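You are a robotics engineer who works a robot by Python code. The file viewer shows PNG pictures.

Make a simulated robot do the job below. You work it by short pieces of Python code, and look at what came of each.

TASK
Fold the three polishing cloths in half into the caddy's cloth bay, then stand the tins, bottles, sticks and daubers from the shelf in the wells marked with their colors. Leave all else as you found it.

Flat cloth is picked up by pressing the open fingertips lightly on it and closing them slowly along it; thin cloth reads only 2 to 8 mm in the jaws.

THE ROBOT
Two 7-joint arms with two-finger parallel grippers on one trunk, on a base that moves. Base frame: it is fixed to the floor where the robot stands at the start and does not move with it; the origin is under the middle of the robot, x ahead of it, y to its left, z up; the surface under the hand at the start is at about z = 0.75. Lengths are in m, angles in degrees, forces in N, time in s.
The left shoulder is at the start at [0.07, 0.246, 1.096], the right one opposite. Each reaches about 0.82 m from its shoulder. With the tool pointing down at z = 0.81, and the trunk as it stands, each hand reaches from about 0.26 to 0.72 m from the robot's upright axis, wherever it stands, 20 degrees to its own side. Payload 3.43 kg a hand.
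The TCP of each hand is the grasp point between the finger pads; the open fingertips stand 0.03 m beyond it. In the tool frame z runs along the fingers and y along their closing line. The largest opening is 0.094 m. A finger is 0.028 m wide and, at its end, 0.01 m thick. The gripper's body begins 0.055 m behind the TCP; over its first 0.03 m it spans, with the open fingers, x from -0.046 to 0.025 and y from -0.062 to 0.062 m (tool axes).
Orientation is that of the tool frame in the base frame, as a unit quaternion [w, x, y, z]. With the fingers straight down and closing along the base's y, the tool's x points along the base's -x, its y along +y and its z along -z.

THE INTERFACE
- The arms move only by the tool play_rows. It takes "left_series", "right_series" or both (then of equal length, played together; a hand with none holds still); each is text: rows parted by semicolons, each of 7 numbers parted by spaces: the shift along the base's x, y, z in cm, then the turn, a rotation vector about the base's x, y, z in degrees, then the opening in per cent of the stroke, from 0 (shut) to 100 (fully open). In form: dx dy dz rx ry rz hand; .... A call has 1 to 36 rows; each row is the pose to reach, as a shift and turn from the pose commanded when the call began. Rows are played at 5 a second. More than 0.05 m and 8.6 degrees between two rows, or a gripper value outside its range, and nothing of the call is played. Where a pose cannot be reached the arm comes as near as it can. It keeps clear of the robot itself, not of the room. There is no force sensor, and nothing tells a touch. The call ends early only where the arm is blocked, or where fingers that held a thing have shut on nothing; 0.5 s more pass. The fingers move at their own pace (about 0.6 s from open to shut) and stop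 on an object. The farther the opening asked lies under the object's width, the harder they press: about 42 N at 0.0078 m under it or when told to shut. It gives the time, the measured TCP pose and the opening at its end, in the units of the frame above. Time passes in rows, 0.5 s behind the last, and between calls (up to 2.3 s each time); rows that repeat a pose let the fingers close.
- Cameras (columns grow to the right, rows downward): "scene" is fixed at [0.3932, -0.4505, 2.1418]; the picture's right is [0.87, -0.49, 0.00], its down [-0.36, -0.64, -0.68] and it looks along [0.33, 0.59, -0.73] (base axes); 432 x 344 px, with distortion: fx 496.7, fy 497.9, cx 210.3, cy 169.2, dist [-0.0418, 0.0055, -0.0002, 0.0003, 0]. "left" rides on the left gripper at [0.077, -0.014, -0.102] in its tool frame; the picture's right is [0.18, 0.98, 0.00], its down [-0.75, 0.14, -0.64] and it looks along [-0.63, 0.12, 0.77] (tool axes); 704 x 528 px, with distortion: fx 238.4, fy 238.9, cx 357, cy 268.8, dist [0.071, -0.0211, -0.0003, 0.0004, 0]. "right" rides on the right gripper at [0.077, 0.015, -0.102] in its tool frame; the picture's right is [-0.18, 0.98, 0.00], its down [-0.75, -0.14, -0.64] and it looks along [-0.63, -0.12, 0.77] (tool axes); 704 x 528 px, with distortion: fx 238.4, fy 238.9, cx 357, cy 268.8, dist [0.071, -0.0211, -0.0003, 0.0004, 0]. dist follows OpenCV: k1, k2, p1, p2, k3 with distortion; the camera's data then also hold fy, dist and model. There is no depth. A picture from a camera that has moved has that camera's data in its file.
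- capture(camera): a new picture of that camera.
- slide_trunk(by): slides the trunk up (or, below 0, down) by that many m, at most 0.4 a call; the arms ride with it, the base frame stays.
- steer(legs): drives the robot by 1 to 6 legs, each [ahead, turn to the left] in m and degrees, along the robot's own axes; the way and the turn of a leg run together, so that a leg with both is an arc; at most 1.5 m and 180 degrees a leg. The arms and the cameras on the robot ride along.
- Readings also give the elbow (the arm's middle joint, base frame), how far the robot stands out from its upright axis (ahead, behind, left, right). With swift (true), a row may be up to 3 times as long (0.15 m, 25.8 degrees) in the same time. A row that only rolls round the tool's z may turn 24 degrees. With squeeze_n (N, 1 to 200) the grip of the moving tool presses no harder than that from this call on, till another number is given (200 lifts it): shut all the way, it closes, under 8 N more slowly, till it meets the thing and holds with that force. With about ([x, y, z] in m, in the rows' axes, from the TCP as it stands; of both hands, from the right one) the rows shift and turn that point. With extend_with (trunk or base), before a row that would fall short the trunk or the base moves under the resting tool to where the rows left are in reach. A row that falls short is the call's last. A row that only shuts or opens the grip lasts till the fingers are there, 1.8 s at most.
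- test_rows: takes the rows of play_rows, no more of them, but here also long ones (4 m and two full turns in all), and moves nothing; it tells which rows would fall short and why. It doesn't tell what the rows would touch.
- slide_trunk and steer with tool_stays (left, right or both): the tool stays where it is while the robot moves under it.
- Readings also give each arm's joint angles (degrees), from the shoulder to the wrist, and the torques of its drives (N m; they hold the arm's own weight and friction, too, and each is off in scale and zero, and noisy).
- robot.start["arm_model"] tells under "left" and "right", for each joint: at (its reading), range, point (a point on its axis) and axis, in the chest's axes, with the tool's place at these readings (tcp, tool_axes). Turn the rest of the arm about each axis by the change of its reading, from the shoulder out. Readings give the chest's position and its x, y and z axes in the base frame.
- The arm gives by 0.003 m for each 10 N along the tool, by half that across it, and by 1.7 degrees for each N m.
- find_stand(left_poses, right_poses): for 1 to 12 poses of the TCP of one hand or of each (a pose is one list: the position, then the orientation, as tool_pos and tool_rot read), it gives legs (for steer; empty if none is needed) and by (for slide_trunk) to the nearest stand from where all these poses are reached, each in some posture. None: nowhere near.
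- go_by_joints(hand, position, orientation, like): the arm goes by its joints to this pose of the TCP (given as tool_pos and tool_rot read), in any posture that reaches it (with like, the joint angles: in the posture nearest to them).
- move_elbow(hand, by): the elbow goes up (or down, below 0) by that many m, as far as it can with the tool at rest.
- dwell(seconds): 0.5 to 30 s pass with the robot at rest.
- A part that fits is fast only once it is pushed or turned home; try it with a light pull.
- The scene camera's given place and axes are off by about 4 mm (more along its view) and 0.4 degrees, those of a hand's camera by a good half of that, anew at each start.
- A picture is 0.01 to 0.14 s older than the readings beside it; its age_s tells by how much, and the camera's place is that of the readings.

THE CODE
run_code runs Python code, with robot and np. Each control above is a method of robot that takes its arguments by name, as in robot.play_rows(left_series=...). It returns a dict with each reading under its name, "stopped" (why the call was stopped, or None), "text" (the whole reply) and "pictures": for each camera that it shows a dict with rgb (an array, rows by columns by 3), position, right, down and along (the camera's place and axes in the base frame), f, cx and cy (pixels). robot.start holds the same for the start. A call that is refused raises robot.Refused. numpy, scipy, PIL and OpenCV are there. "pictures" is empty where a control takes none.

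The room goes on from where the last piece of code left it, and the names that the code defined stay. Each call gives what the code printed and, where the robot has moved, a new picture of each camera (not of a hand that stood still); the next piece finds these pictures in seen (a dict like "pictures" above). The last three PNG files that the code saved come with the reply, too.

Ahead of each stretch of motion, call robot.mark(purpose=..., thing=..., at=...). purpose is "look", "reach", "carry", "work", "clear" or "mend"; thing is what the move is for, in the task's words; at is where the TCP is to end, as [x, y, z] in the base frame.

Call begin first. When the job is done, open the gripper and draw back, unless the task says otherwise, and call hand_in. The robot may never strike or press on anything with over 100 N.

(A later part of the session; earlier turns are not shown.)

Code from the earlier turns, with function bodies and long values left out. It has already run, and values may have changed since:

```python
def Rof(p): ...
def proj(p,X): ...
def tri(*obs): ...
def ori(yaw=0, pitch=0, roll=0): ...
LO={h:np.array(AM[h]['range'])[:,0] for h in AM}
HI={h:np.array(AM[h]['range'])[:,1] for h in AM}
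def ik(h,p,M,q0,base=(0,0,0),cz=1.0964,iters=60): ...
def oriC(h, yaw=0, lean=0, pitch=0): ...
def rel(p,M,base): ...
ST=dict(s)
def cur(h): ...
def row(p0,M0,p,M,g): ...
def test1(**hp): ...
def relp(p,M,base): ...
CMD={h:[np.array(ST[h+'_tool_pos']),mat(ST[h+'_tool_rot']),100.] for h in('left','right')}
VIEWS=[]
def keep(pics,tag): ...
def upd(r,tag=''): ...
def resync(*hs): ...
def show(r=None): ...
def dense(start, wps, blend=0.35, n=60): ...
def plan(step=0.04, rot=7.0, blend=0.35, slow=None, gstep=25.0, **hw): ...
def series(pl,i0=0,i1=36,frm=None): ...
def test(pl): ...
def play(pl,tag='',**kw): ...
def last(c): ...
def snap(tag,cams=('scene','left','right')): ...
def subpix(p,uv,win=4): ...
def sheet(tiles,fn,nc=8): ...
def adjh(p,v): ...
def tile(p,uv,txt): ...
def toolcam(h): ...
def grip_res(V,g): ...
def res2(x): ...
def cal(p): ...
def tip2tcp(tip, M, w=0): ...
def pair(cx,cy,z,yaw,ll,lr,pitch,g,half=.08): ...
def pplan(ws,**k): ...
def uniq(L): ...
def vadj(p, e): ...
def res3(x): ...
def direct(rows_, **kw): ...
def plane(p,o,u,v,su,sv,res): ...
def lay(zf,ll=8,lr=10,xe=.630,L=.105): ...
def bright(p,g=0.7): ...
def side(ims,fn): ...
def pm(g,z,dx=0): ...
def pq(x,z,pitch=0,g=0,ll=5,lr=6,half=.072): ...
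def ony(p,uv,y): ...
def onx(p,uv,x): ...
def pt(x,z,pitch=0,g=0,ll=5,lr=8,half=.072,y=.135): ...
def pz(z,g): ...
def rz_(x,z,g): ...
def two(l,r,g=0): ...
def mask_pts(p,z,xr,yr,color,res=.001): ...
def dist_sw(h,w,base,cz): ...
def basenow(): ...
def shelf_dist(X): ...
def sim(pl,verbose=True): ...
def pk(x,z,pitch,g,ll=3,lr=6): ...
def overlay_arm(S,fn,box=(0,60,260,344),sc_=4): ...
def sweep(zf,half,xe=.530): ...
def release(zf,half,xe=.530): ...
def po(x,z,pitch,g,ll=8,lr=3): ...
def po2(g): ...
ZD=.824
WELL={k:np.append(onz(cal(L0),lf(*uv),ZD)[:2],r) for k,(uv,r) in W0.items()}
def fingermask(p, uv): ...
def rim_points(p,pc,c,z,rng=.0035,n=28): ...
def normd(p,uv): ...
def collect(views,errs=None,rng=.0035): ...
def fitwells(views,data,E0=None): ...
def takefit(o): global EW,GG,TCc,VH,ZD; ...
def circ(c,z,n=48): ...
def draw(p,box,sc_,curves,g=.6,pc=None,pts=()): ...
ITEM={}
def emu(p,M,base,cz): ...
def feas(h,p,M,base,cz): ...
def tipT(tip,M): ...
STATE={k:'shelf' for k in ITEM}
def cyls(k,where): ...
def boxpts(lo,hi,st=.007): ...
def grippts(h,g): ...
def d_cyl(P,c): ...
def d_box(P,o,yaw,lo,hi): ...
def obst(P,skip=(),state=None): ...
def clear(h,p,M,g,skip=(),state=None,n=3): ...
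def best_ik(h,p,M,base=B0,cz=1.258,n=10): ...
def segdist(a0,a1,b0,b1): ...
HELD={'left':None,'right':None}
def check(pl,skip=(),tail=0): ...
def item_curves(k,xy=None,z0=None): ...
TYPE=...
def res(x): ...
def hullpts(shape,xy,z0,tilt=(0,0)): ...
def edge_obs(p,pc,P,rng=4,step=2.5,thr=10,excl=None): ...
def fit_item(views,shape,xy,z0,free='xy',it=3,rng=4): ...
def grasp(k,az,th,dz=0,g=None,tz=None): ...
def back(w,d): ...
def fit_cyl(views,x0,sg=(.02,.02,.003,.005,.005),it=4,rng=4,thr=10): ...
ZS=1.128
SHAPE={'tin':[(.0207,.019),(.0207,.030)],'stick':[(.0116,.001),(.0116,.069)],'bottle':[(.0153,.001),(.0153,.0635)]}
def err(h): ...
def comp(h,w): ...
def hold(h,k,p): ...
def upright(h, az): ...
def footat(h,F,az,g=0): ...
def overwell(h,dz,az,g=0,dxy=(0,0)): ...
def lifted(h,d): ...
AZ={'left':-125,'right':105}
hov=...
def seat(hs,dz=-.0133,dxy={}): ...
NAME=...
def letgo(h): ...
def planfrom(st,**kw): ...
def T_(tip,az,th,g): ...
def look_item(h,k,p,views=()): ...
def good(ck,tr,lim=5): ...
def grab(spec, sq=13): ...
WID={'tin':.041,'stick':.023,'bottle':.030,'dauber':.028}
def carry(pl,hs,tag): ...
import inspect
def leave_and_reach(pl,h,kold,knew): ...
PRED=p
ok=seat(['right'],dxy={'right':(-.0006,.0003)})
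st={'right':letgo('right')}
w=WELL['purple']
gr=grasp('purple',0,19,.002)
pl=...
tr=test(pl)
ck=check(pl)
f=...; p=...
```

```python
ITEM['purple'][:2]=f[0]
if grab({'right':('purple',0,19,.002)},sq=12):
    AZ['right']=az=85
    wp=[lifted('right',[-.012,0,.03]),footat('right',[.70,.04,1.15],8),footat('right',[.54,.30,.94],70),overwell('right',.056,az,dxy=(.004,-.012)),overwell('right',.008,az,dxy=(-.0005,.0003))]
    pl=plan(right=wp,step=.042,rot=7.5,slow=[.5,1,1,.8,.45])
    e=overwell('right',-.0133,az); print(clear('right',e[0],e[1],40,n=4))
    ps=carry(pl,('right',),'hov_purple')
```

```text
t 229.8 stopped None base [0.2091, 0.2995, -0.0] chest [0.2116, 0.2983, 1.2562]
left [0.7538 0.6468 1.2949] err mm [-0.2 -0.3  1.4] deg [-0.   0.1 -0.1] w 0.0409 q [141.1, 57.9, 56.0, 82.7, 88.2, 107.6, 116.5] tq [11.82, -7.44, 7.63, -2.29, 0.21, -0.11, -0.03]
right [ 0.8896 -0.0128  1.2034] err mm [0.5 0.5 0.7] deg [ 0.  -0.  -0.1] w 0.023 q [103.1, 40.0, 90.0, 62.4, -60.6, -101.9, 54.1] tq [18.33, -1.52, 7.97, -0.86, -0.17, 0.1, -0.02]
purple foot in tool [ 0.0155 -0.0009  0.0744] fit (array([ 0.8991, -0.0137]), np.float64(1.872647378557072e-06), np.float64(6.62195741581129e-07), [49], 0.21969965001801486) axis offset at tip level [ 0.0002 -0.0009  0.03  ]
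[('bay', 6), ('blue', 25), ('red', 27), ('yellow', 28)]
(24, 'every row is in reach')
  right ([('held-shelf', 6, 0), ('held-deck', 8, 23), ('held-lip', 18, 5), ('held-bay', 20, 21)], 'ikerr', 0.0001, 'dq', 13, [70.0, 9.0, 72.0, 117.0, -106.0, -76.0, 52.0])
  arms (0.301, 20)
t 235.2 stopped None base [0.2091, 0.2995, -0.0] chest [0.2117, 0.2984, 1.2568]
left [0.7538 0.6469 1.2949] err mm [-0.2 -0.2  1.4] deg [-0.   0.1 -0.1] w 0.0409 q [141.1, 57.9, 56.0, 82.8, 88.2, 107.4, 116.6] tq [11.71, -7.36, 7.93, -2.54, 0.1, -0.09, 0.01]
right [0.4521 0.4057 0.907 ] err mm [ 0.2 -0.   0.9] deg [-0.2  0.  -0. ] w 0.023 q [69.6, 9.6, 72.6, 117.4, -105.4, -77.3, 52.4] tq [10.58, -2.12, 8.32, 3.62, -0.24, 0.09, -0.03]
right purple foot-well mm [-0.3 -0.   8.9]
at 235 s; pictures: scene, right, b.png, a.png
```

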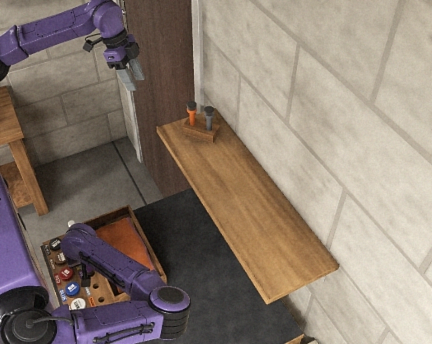

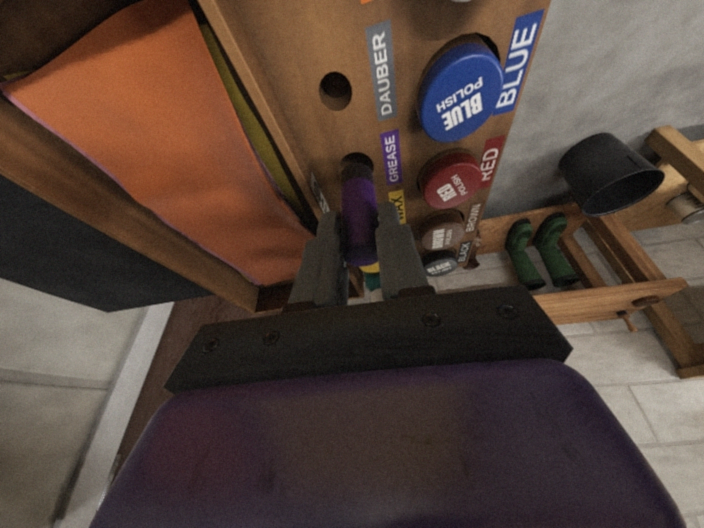

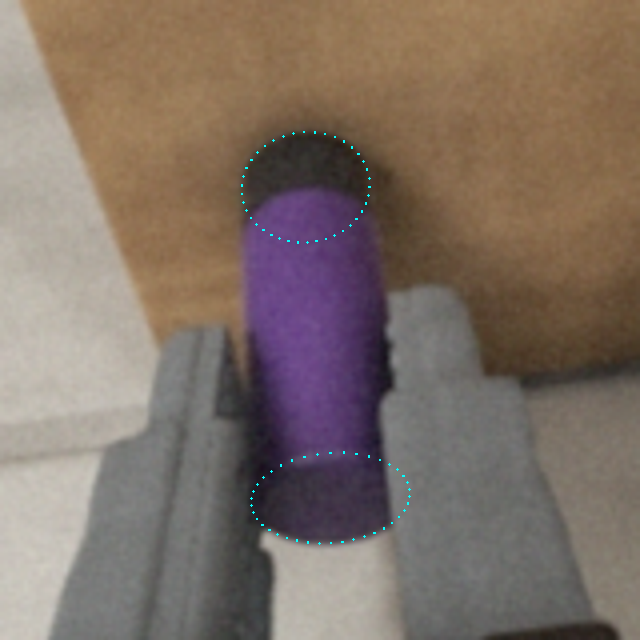

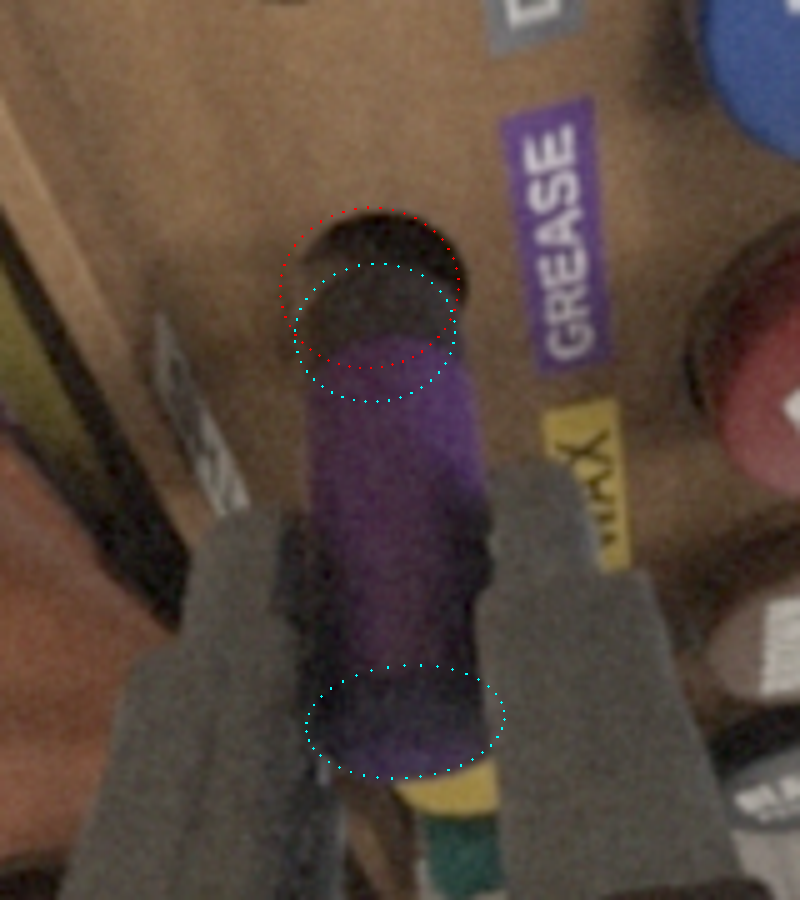

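```python
ok=seat(['right'],dxy={'right':(-.0003,.0005)}); print(ok)
p,PL=snap('seat_purple',('right','left'))
side([hov('right',p)],'a.png')
for k in ('orange','grey'): print(k,ITEM[k],proj(PL,[[*ITEM[k][:2],ZS+.026],[*ITEM[k][:2],ZS+.103]]),proj(PRED,[[*ITEM[k][:2],ZS+.026],[*ITEM[k][:2],ZS+.103]]))
from PIL import Image
Image.fromarray(PL['rgb']).save('b.png')
```

```text
t 236.6 stopped None base [0.2091, 0.2995, -0.0] chest [0.2117, 0.2985, 1.2568]
left [0.7539 0.647  1.2948] err mm [-0.1 -0.1  1.3] deg [-0.   0.1 -0.1] w 0.0409 q [141.1, 57.9, 56.0, 82.8, 88.2, 107.4, 116.6] tq [11.65, -8.19, 7.89, -2.35, 0.17, -0.11, -0.02]
right [0.452  0.4059 0.8852] err mm [ 0.1 -0.   1.3] deg [-0.2  0.  -0. ] w 0.023 q [67.9, 9.2, 70.4, 115.0, -108.6, -74.6, 51.2] tq [10.03, -1.46, 7.77, 3.85, -0.28, 0.18, -0.14]
right extra give mm [-0.1 -0.   0.4]
True
right purple foot-well mm [ -0.4   0.2 -12.9]
orange [np.float64(0.8740558559987045), np.float64(0.5243047697483889), 0.103] [[351.2701 246.3753]
 [346.8813 293.9831]] [[651.4765 193.5473]
 [734.37   289.5524]]
grey [np.float64(0.9065244906762878), np.float64(0.47984453653621095), 0.103] [[344.0659 265.9483]
 [339.3738 309.7332]] [[558.3159 219.8963]
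 [615.0431 309.4452]]
at 237 s; pictures: scene, right, a.png, b.png
```

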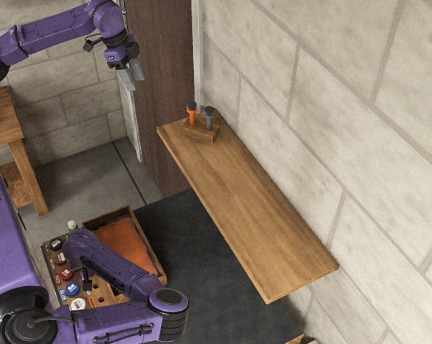

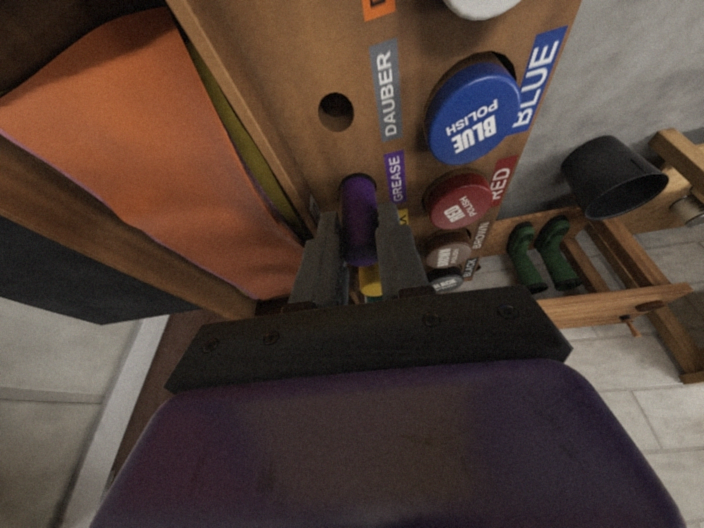

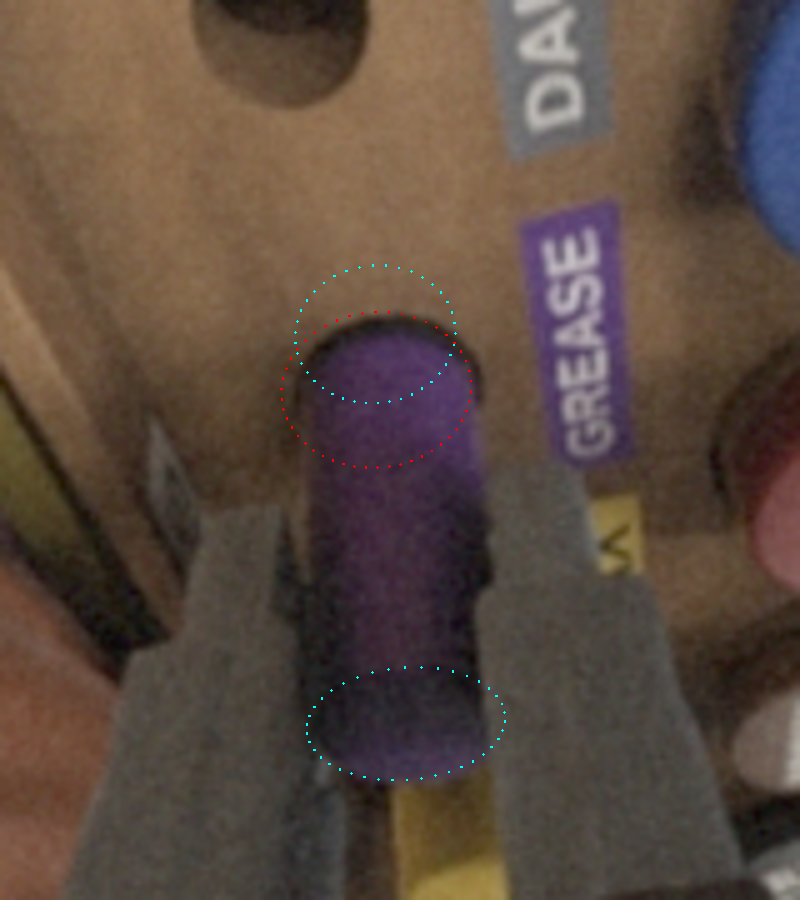

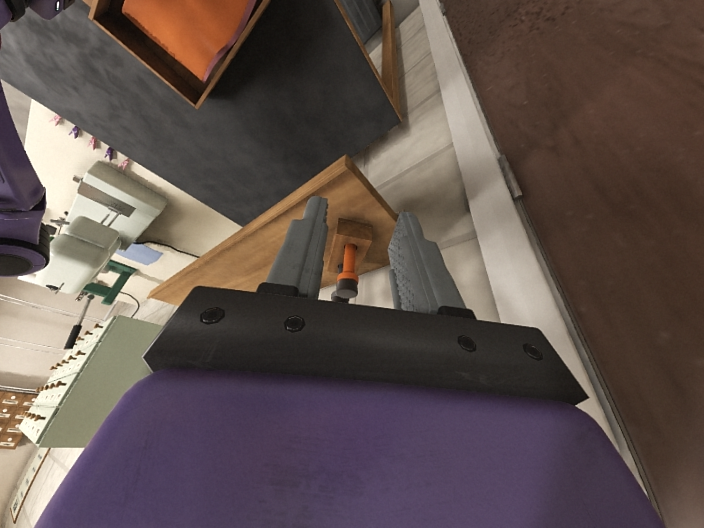

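```python
def dau(k,prof,xy=None):
    xy=ITEM[k][:2] if xy is None else xy
    return [(circ((xy[0],xy[1],r_),ZS+z,28),c) for (r_,z),c in zip(prof,['cyan','lime','yellow','magenta','red','white'])]
prof=[(.0078,.027),(.0078,.076),(.014,.08),(.014,.087),(.013,.103)]
side([draw(PRED,(510,110,704,330),5,dau('grey',prof)+dau('orange',prof),.8)],'a.png')
side([draw(PL,(315,205,385,315),10,dau('orange',prof),.8)],'b.png')
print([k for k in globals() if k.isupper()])
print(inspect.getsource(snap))
```

```text
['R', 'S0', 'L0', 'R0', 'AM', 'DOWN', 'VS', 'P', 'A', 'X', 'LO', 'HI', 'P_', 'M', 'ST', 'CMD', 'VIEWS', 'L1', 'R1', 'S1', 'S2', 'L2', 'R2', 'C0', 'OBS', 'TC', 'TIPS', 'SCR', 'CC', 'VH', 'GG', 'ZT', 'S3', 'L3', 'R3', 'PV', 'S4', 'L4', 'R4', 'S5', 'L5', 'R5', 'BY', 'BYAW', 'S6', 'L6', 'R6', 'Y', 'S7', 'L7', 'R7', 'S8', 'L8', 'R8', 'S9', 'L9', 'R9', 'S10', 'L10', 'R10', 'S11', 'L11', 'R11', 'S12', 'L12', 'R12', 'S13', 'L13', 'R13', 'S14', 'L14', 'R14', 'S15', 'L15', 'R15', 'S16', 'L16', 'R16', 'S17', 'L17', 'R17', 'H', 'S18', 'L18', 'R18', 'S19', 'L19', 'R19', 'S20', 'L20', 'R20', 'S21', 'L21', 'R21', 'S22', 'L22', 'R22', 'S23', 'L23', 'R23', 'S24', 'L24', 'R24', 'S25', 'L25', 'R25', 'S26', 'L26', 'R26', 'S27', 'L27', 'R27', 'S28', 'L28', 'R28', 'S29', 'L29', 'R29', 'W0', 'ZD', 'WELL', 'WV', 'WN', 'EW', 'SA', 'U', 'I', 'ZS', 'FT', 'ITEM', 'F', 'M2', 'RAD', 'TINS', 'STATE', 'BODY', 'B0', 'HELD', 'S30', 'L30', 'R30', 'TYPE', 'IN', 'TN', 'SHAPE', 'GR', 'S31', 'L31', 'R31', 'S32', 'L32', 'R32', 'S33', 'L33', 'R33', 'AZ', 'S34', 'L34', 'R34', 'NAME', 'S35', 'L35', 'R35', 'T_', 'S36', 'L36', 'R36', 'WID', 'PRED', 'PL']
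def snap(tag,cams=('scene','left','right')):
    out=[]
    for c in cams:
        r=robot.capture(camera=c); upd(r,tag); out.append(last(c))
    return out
at 237 s; pictures: a.png, b.png
```

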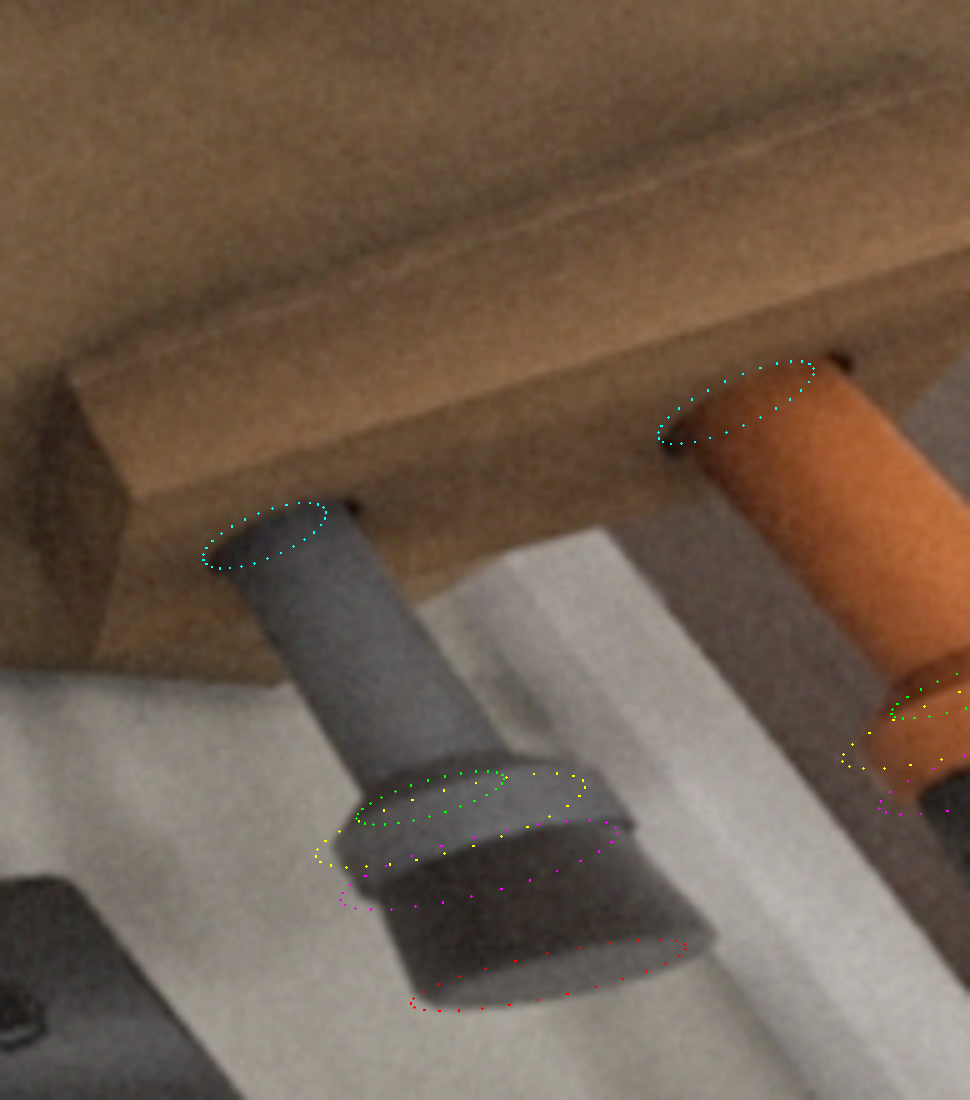

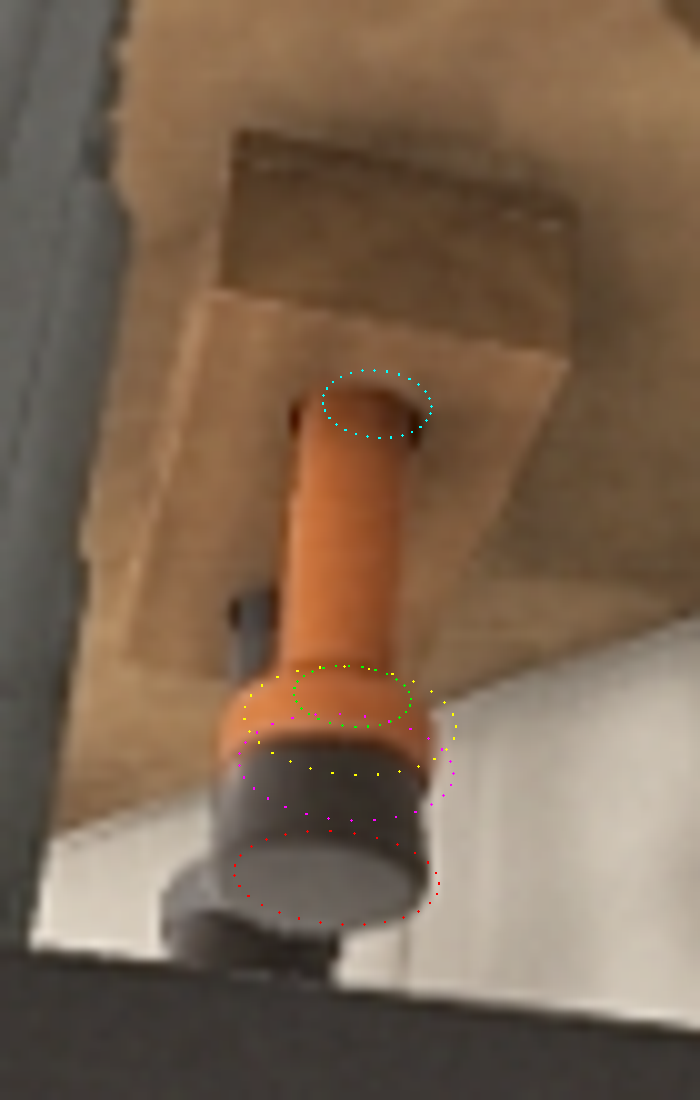

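```python
cR,cL=cal(PRED),cal(PL)
r_=lambda x,y:(510+x/5-.5,110+y/5-.5); l_=lambda x,y:(315+x/10-.5,205+y/10-.5)
print('orange hole',tri((cR,r_(758,404)),(cL,l_(357,422))))
print(type(VIEWS),len(VIEWS)); v=VIEWS[-1] if isinstance(VIEWS,list) else None
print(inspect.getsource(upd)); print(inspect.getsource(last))
```

```text
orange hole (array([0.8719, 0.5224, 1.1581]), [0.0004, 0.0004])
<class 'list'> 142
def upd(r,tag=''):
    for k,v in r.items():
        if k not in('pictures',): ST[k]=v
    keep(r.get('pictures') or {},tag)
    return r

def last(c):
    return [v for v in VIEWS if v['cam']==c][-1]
at 237 s; pictures: none, as the robot has not moved
```

```python
cands=[]
for i,v in enumerate(VIEWS):
    if v['cam']=='scene': continue
    X=np.array([[.872,.5224,ZS+.1],[.905,.478,ZS+.1]]); c=(X-v['position'])@Rof(v)
    if (c[:,2]<.03).any(): continue
    if (np.abs(c[:,:2]/c[:,2:]).max(1)>1.6).all(): continue
    uv=proj(v,X); d=np.linalg.norm(c,axis=1)
    if d.min()<.45 and ((uv[:,0]>0)&(uv[:,0]<704)&(uv[:,1]>0)&(uv[:,1]<340)).any():
        cands.append(i); print(i,v['cam'],v.get('tag'),uv.round().tolist(),d.round(2),np.round(v['position'],3))
```

```text
94 left shelf_look [[626.0, 243.0], [549.0, 279.0]] [0.25 0.27] [0.656 0.478 1.34 ]
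112 left pre_blue [[345.0, 292.0], [338.0, 308.0]] [0.31 0.36] [0.676 0.719 1.367]
117 right pre_brown [[534.0, 340.0], [460.0, 349.0]] [0.25 0.24] [0.722 0.335 1.289]
121 right pre_red [[733.0, 283.0], [613.0, 304.0]] [0.26 0.24] [0.783 0.281 1.278]
141 left seat_purple [[345.0, 292.0], [338.0, 308.0]] [0.31 0.36] [0.676 0.719 1.367]
at 237 s; pictures: none, as the robot has not moved
```

```python
V94=VIEWS[94]
head=[(.0143,.079),(.0143,.085),(.0137,.103)]
fo=fit_item([V94,PL],head,(.872,.5224),ZS,free='xyz',rng=4); print('orange',fo[:5])
fg=fit_item([V94,PRED],head,(.905,.479),ZS,free='xyz',rng=4); print('grey',fg[:5])
prof=[(.0093,.029),(.0078,.074),(.0143,.079),(.0143,.085),(.0137,.103)]
side([draw(V94,(490,150,670,310),6,dau('grey',prof,fg[0])+dau('orange',prof,fo[0]),.8)],'a.png')
side([draw(PRED,(510,160,704,330),5,dau('grey',prof,fg[0])+dau('orange',prof,fo[0]),.8),draw(PL,(325,225,375,310),10,dau('orange',prof,fo[0]),.8)],'b.png')
```

```text
orange (array([0.8726, 0.5225]), np.float64(-0.0005301082515963815), np.float64(0.0021107960349807044), [82, 27], 0.25607208352664657)
grey (array([0.9044, 0.4792]), np.float64(-4.0827097450829194e-06), np.float64(0.0008426329293475825), [58, 75], 0.7681222539432611)
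at 237 s; pictures: a.png, b.png
```

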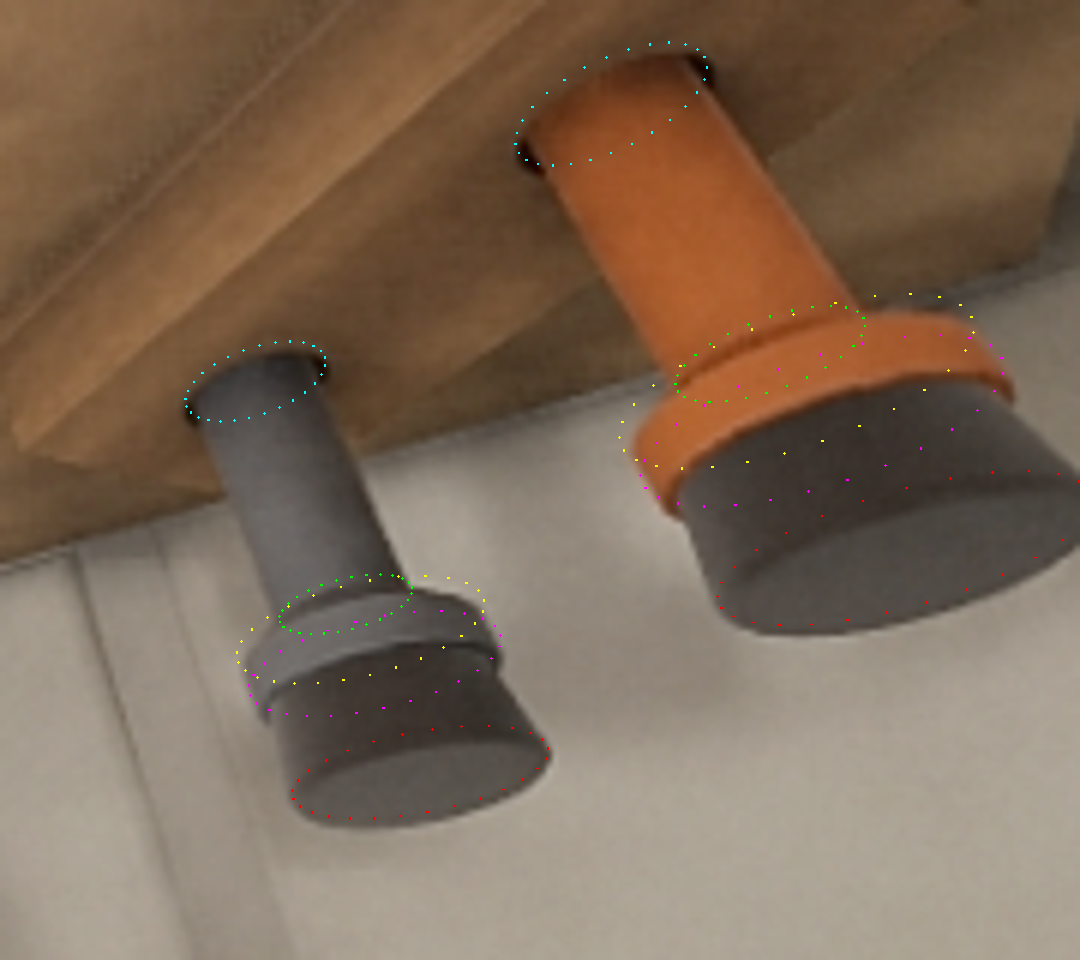

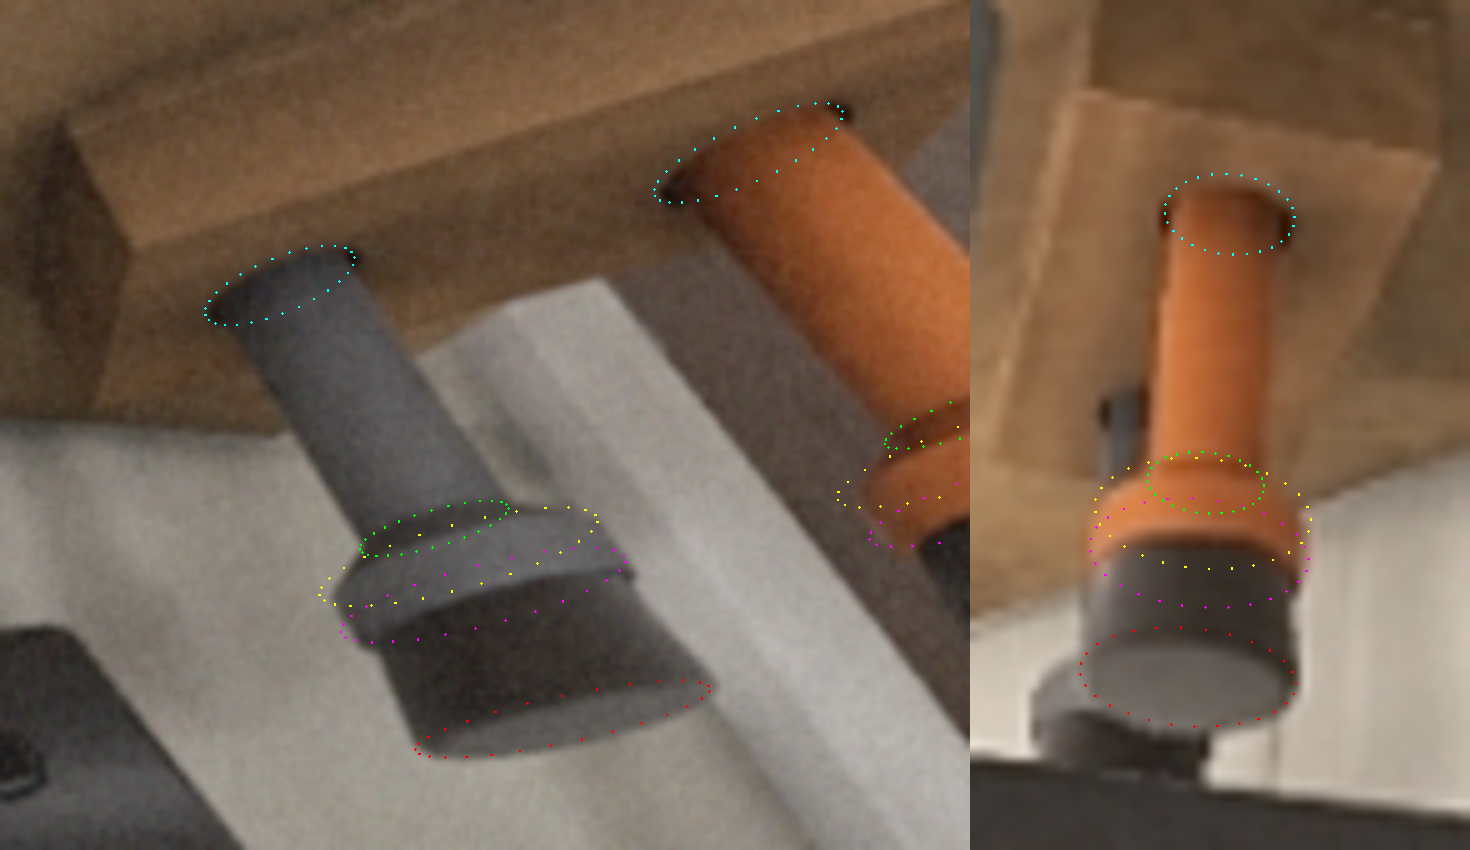

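```python
ITEM['orange']=[.8725,.5225,.105]; ITEM['grey']=[.9044,.4792,.105]
vs=[v for v in VIEWS if v.get('tag') in('hov_purple','seat_purple','seat_blue') and v['cam']=='right']
ims=[]
for v in vs:
    for k in ('grey','orange'):
        uv=proj(cal(v),[*WELL[k][:2],ZD])[0]
        if not(40<uv[0]<660 and 35<uv[1]<300): continue
        b=tuple(int(a) for a in (uv[0]-35,uv[1]-35,uv[0]+35,uv[1]+35))
        w=(WELL[k][0]-.001,WELL[k][1]+.0005,WELL[k][2])
        ims.append(draw(v,b,5,[(circ(w,ZD),'red'),(circ(w,ZD-.014),'cyan'),(circ(w,ZD-.02),'lime')],.6))
side(ims,'a.png'); print(len(ims))
```

```text
4
at 237 s; pictures: a.png
```

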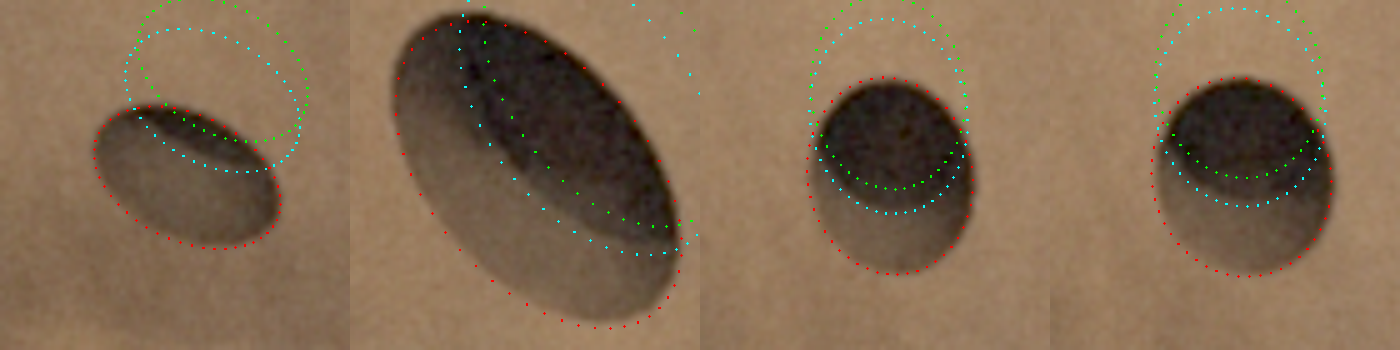

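```python
SHAPE['dauber']=[(.0138,.081),(.0138,.088),(.0137,.105)]
_cyls0=cyls; _grasp0=grasp
def cyls(k,where):
    if k not in('orange','grey'): return _cyls0(k,where)
    x_,y_,h_=ITEM[k]; z0=ZS
    if where=='well': x_,y_=WELL[k][:2]; z0=ZD-.015
    return [(x_,y_,z0,z0+.08,.0078),(x_,y_,z0+.075,z0+h_,.014)]
def grasp(k,az,th,dz=0,g=None,tz=None):
    if TYPE[k]!='dauber': return _grasp0(k,az,th,dz,g,tz)
    M=ori(az,th); return (tipT(np.array([*ITEM[k][:2],ZS+.088+dz])+M[:,2]*.014,M),M,45 if g is None else g)
WID['dauber']=.0275
for k,az,th in (('orange',-50,18),('grey',-45,20),('grey',-40,20),('grey',-45,24)):
    gr=grasp(k,az,th); S2=dict(STATE)
    if k=='grey': S2['orange']='well'
    q,e,P=ik('left',gr[0],gr[1],np.array(ST['left_joint angles']),*basenow())
    print(k,az,th,clear('left',*gr,state=S2,n=4),round(e,4),q.round())
print([j['range'] for j in robot.start['arm_model']['left']['joints']] if 'joints' in robot.start['arm_model']['left'] else (LO,HI))
st={'right':letgo('right'),'left':tuple(CMD['left'])}
gr=grasp('orange',-50,18)
pl=planfrom(st,right=[back(st['right'],.05),T_([.49,.24,.935],85,26,40),T_([.52,.09,.93],85,32,40)],left=[tuple(CMD['left']),back(gr,.08),back(gr,.045)],step=.042,rot=7.5,slow=[.55,1,.7],blend=[.3,.35])
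tr=test(pl); print(tr); ck=check(pl); print(good(ck,tr))
```

```text
orange -50 18 [('orange', 7), ('grey', 26), ('block', 44), ('wall', 46)] 0.0001 [120.  32.  62.  60.  98.  93. 124.]
grey -45 20 [('grey', 7), ('wall', 17), ('block', 44), ('shelf', 70)] 0.0001 [116.  23.  64.  49.  99.  91. 130.]
grey -40 20 [('grey', 7), ('wall', 20), ('block', 44), ('shelf', 70)] 0.0001 [117.  23.  64.  51.  97.  90. 137.]
grey -45 24 [('grey', 7), ('wall', 21), ('block', 44), ('shelf', 70)] 0.0 [116.  27.  66.  55. 100.  85. 133.]
({'left': array([ -66.,  -23., -147.,    2., -164., -164., -172.]), 'right': array([ -66.,  -23., -147.,    2., -164., -164., -172.])}, {'left': array([170., 147., 147., 144., 164., 164., 172.]), 'right': array([170., 147., 147., 144., 164., 164., 172.])})
(15, 'right hand would fall short: row 9, 10, 11 (row 9: joint 4 at its end (1 is at the shoulder); short by 0.008 m and 0.0 degrees; another posture of the arm reaches the last pose; with extend_with the robot looks for a place from which the rows are in reach)')
  left ([('orange', 16, 14), ('grey', 42, 14), ('wall', 55, 14), ('block', 87, 14)], 'ikerr', 0.0001, 'dq', 7, [124.0, 32.0, 62.0, 57.0, 96.0, 100.0, 120.0])
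  right ([('bay', 6, 0), ('purple', 6, 0), ('blue', 24, 0), ('red', 26, 0)], 'ikerr', 0.0122, 'dq', 12, [85.0, 94.0, 64.0, 139.0, -74.0, -54.0, -37.0])
  arms (0.314, 2)
False
at 237 s; pictures: scene
```

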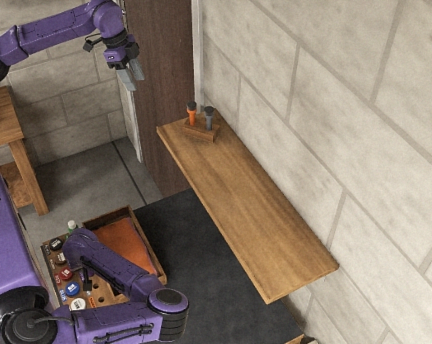

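```python
pl=planfrom(st,right=[back(st['right'],.05),T_([.53,.26,.93],88,23,40),T_([.59,.09,.92],95,28,40)],left=[tuple(CMD['left']),back(gr,.08),back(gr,.045)],step=.042,rot=7.5,slow=[.55,1,.8],blend=[.3,.35])
tr=test(pl); print(tr); ck=check(pl); print(good(ck,tr))
pR,MR,_=pl['right'][-1]
v=VIEWS[-2]; t0,M0=cur('right')
def virt(v,t0,M0,t1,M1):
    u=dict(v); u['position']=t1+M1@(M0.T@(np.array(v['position'])-t0))
    for k in('right','down','along'): u[k]=M1@(M0.T@np.array(v[k]))
    return u
u=virt(v,t0,M0,pR,MR); print(v['cam'],proj(u,[[*WELL['orange'][:2],ZD],[*WELL['orange'][:2],ZD+.11],[*WELL['grey'][:2],ZD],[*WELL['grey'][:2],ZD+.11]]))
```

```text
(14, 'every row is in reach')
  left ([('orange', 16, 13), ('grey', 42, 13), ('wall', 55, 13), ('block', 87, 13)], 'ikerr', 0.0001, 'dq', 8, [124.0, 32.0, 62.0, 57.0, 96.0, 100.0, 120.0])
  right ([('bay', 6, 0), ('purple', 6, 0), ('blue', 24, 0), ('red', 26, 0)], 'ikerr', 0.0001, 'dq', 12, [79.0, 78.0, 76.0, 122.0, -64.0, -63.0, -42.0])
  arms (0.314, 2)
True
right [[448.1425 241.5963]
 [466.2069 308.5194]
 [439.4707 254.8537]
 [454.5521 315.3485]]
at 237 s; pictures: scene
```

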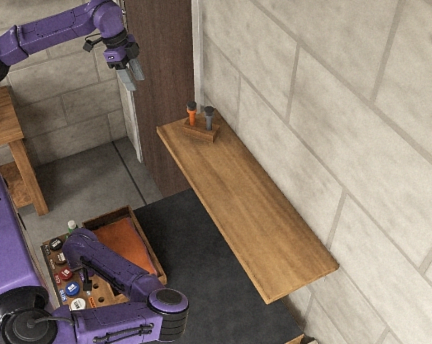

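```python
pl=planfrom(st,right=[back(st['right'],.05),T_([.54,.28,.93],86,24,40),T_([.62,.12,.92],88,30,40)],left=[tuple(CMD['left']),back(gr,.08),back(gr,.045)],step=.042,rot=7.5,slow=[.55,1,.8],blend=[.3,.35])
tr=test(pl); print(tr); ck=check(pl)
u=virt(v,t0,M0,*pl['right'][-1][:2]); print(proj(u,[[*WELL['orange'][:2],ZD],[*WELL['grey'][:2],ZD]]))
if good(ck,tr):
    robot.mark(purpose='clear',thing=NAME['purple'],at=[float(x) for x in pl['right'][-1][0]])
    play({a:L[:1] for a,L in pl.items()})
    robot.mark(purpose='reach',thing=NAME['orange'],at=[float(x) for x in pl['left'][-1][0]])
    play({a:L[1:] for a,L in pl.items()})
    p,PR=snap('pre_orange',('left','right'))
    f,im=look_item('left','orange',p,views=[V94])
    side([draw(p,(280,150,440,310),5,[(f[5],'cyan')]+dau('orange',[(.009,.03)],f[0]),.8)],'a.png')
```

```text
(14, 'every row is in reach')
  left ([('orange', 16, 13), ('grey', 42, 13), ('wall', 55, 13), ('block', 87, 13)], 'ikerr', 0.0002, 'dq', 8, [124.0, 32.0, 62.0, 57.0, 96.0, 100.0, 120.0])
  right ([('bay', 6, 0), ('purple', 6, 0), ('blue', 24, 0), ('red', 26, 0)], 'ikerr', 0.0001, 'dq', 11, [76.0, 72.0, 79.0, 119.0, -67.0, -58.0, -34.0])
  arms (0.314, 2)
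[[496.9545 213.5714]
 [484.606  230.754 ]]
t 237.2 stopped None base [0.2091, 0.2995, -0.0] chest [0.2117, 0.2985, 1.2568]
left [0.7538 0.647  1.2948] err mm [-0.2 -0.1  1.3] deg [-0.   0.1 -0.1] w 0.0409 q [141.1, 57.9, 56.0, 82.8, 88.2, 107.4, 116.6] tq [11.72, -7.96, 7.67, -2.09, 0.16, -0.09, -0.06]
right [0.4521 0.406  0.8849] err mm [0.2 0.1 1. ] deg [-0.2 -0.1 -0.1] w 0.0378 q [67.9, 9.2, 70.4, 114.9, -108.6, -74.6, 51.1] tq [10.56, -2.38, 8.08, 3.4, -0.17, 0.07, -0.05]
t 240.6 stopped None base [0.2091, 0.2995, -0.0] chest [0.2117, 0.2984, 1.2561]
left [0.8598 0.5366 1.275 ] err mm [-0.6 -0.3  1. ] deg [-0.1  0.2 -0.1] w 0.0409 q [124.0, 31.6, 62.4, 56.9, 96.3, 100.2, 119.8] tq [16.33, -2.21, 5.74, -3.06, 0.19, -0.11, -0.05]
right [0.6196 0.105  0.9474] err mm [ 0.1 -0.   1.4] deg [-0.  -0.2  0.3] w 0.0378 q [77.6, 72.0, 78.1, 119.6, -66.5, -57.8, -34.4] tq [11.16, 2.64, 8.43, 1.51, 0.31, 0.18, -0.15]
orange moved mm [0.2 0. ] (np.float64(-0.00019363868044013373), np.float64(-1.9070801999907264e-06), [58, 82], 0.25501073755973636)
at 241 s; pictures: scene, right, left, a.png
```

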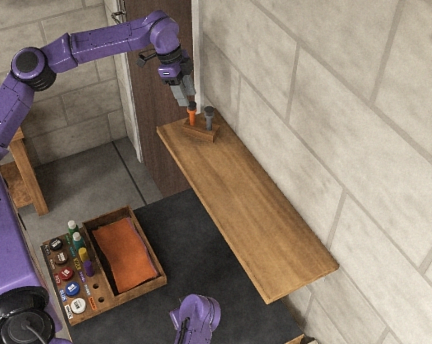

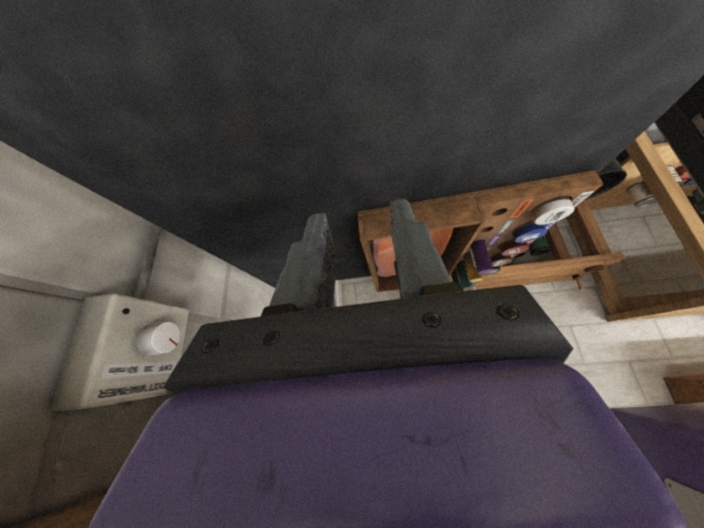

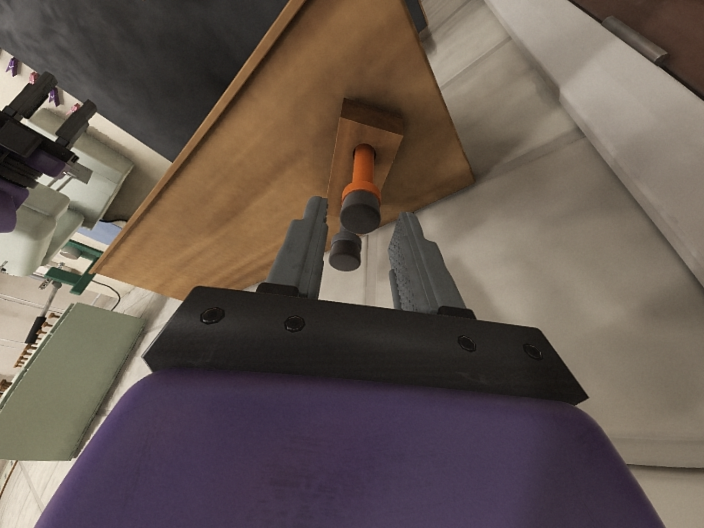

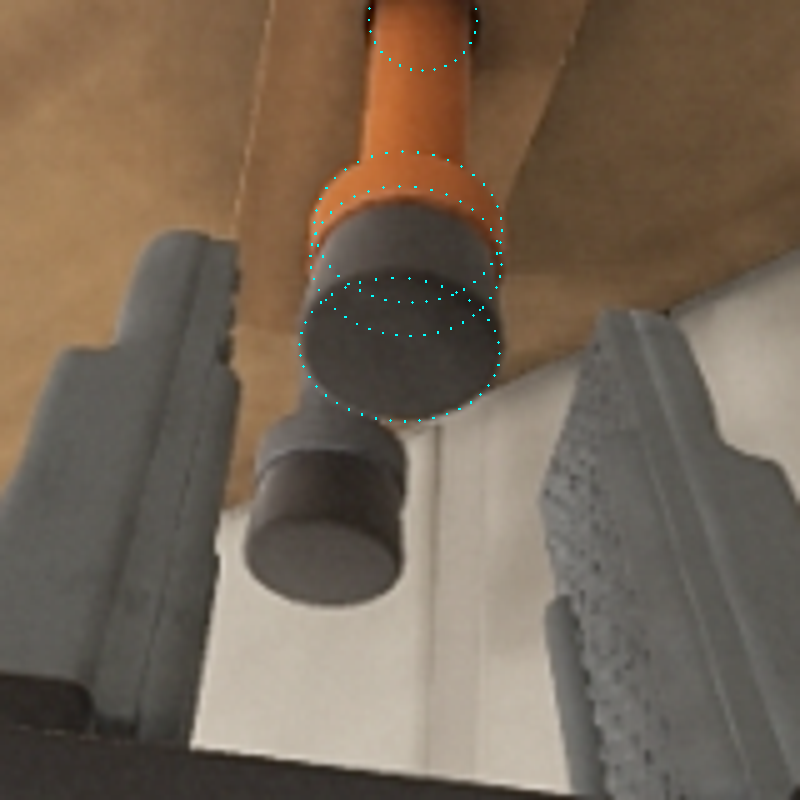

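```python
POR=p
fg=fit_item([V94,PRED,POR],SHAPE['dauber'],ITEM['grey'][:2],ZS,rng=3); print('grey',fg[:5])
fo1=fit_item([POR],SHAPE['dauber'],f[0],ZS,rng=3); print('orange one view',fo1[:5], f[0])
ITEM['orange'][:2]=(f[0]+fo1[0])/2
okg=grab({'left':('orange',-50,18)},sq=10); print(okg)
p=last('left'); side([draw(p,(290,120,430,300),6,dau('orange',[(.009,.03),(.0138,.081),(.0137,.105)]),.8)],'a.png')
```

```text
grey (array([0.9039, 0.479 ]), np.float64(-4.920929065565609e-06), np.float64(-3.1263919404726857e-06), [59, 74, 48], 0.5117565092092988)
orange one view (array([0.8729, 0.5225]), np.float64(-2.2950734141287822e-06), np.float64(-3.470490155009528e-07), [59], 0.49773978882279835) [0.8727 0.5225]
t 243.2 stopped None base [0.2091, 0.2995, -0.0] chest [0.2116, 0.2982, 1.2561]
left [0.8696 0.5262 1.2316] err mm [-0.6 -0.4  1.4] deg [-0.1  0.1  0. ] w 0.0276 q [119.6, 31.9, 63.2, 59.2, 96.6, 94.0, 123.9] tq [16.21, -2.72, 6.31, -3.03, 0.18, -0.07, 0.02]
right [0.6196 0.1051 0.9472] err mm [0.1 0.1 1.2] deg [-0.  -0.1  0.3] w 0.0378 q [77.6, 71.9, 78.1, 119.6, -66.6, -57.8, -34.3] tq [10.65, 1.98, 8.39, 1.68, 0.2, 0.27, -0.06]
orange foot in tool [0.0282 0.0002 0.0998] fit (array([0.8721, 0.5232]), np.float64(-7.890650014299666e-07), np.float64(-2.548037164211335e-07), [26], 0.25282094947735345) axis offset at tip level [0.0056 0.     0.03  ]
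False
at 243 s; pictures: scene, left, b.png, a.png
```

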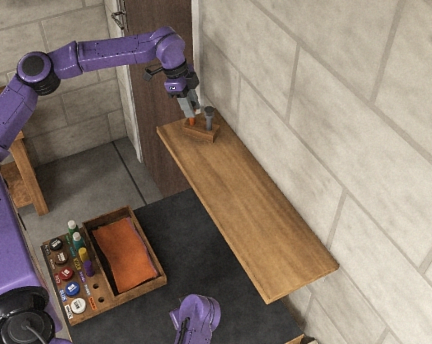

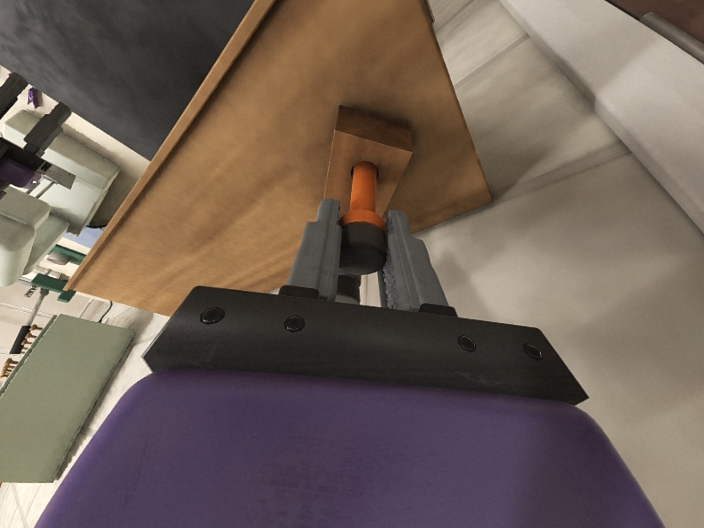

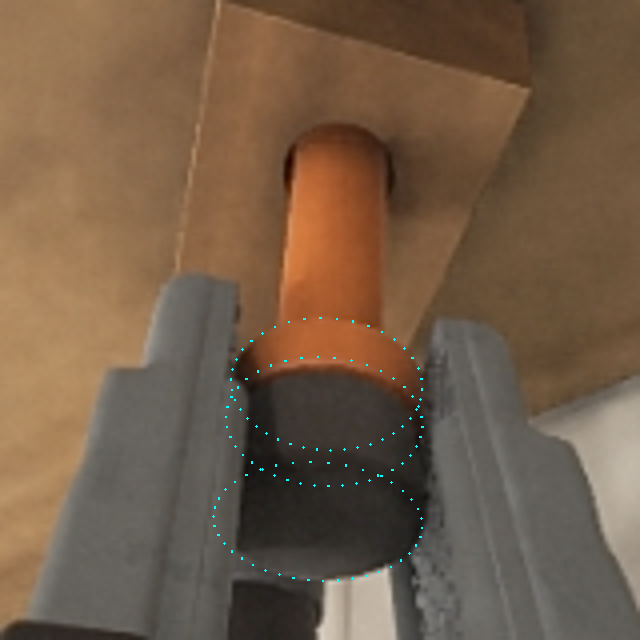

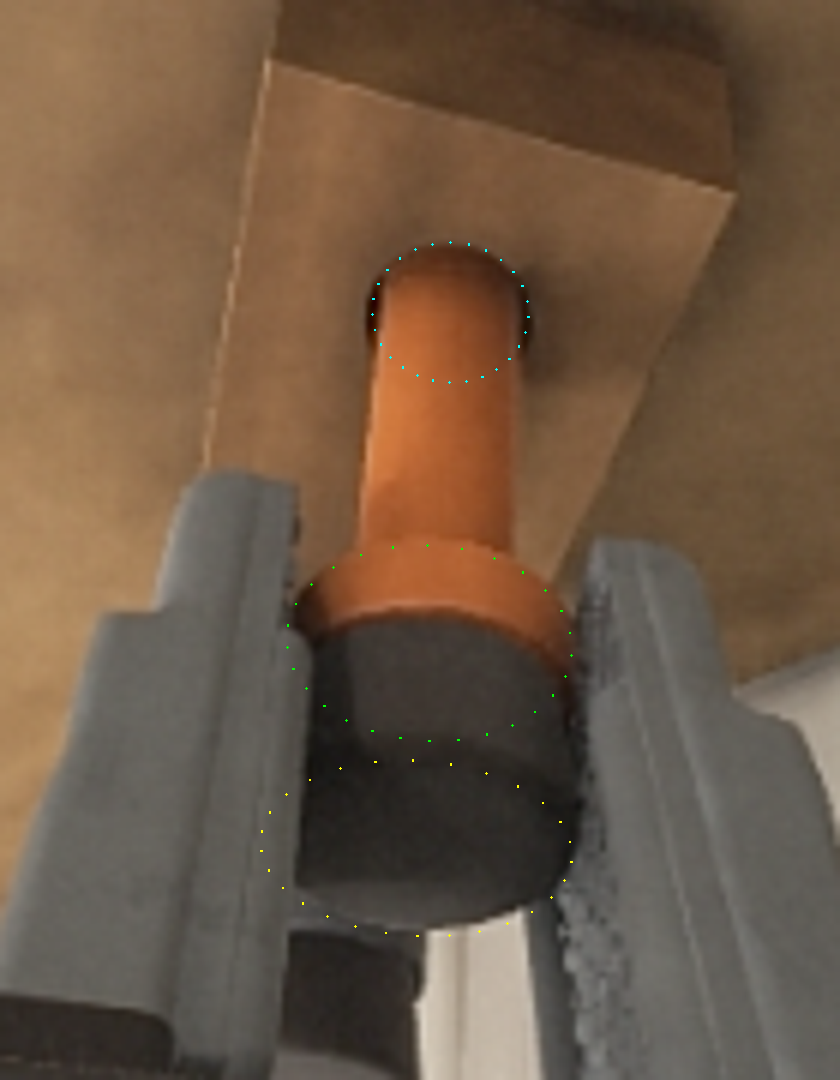

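```python
t,M=cur('left')
P=np.vstack([circ((*ITEM['orange'][:2],.0076),ZS+z,28) for z in (.002,)]+[circ((*ITEM['orange'][:2],.0138),ZS+.081,28)])
print(HELD['left']['foot'],M.T@(np.array([*ITEM['orange'][:2],ZS])-t))
HELD['left']['foot']=(HELD['left']['foot']+M.T@(np.array([*ITEM['orange'][:2],ZS])-t))/2
HELD['left']['hull']=(P-t)@M
for az in (-105,-115,-125):
    wp=[lifted('left',[0,0,.052]),footat('left',[.71,.46,1.165],-66),footat('left',[.56,.38,.93],az+15),overwell('left',.05,az,dxy=(.006,.003)),overwell('left',.010,az)]
    pl=plan(left=wp+[overwell('left',-.019,az)],step=.042,rot=7.5,slow=[.4,1,1,.8,.45,.3],blend=[.22,.35,.35,.35,.1])
    print(az,test(pl)); ck=check(pl,skip=('block','deck'))
    e=wp[-1]; e=overwell('left',-.019,az); print(clear('left',e[0],e[1],45,n=3))
F_=[(p_+M_@HELD['left']['foot']) for p_,M_,g_ in pl['left'][:8]]; print((np.array(F_)-[*ITEM['orange'][:2],ZS]).round(4))
```

```text
[0.0282 0.0002 0.0998] [0.0273 0.0003 0.1001]
-105 (24, 'every row is in reach')
  left ([('held-shelf', 4, 0), ('held-bay', 22, 19), ('grey', 22, 0), ('held-grey', 26, 0)], 'ikerr', 0.0002, 'dq', 14, [88.0, 31.0, 56.0, 134.0, 46.0, 57.0, 170.0])
  arms (0.273, 19)
[('bay', 27), ('white', 40), ('deck', 52)]
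-115 (24, 'every row is in reach')
  left ([('held-shelf', 4, 0), ('held-bay', 22, 19), ('grey', 22, 0), ('held-grey', 26, 0)], 'ikerr', 0.0002, 'dq', 14, [95.0, 26.0, 51.0, 132.0, 57.0, 49.0, 162.0])
  arms (0.272, 19)
[('bay', 27), ('white', 42), ('deck', 52)]
-125 (24, 'every row is in reach')
  left ([('held-shelf', 4, 0), ('grey', 22, 0), ('held-bay', 22, 19), ('held-grey', 26, 0)], 'ikerr', 0.0002, 'dq', 14, [96.0, 25.0, 52.0, 130.0, 63.0, 50.0, 147.0])
  arms (0.271, 19)
[('bay', 27), ('white', 43), ('deck', 52)]
[[ 0.0005  0.0009  0.0042]
 [ 0.0005  0.0009  0.0194]
 [ 0.0005  0.0009  0.036 ]
 [-0.0085 -0.0026  0.047 ]
 [-0.0472 -0.0177  0.0466]
 [-0.0861 -0.0328  0.0434]
 [-0.1246 -0.0479  0.038 ]
 [-0.1589 -0.0629  0.0197]]
at 243 s; pictures: scene
```

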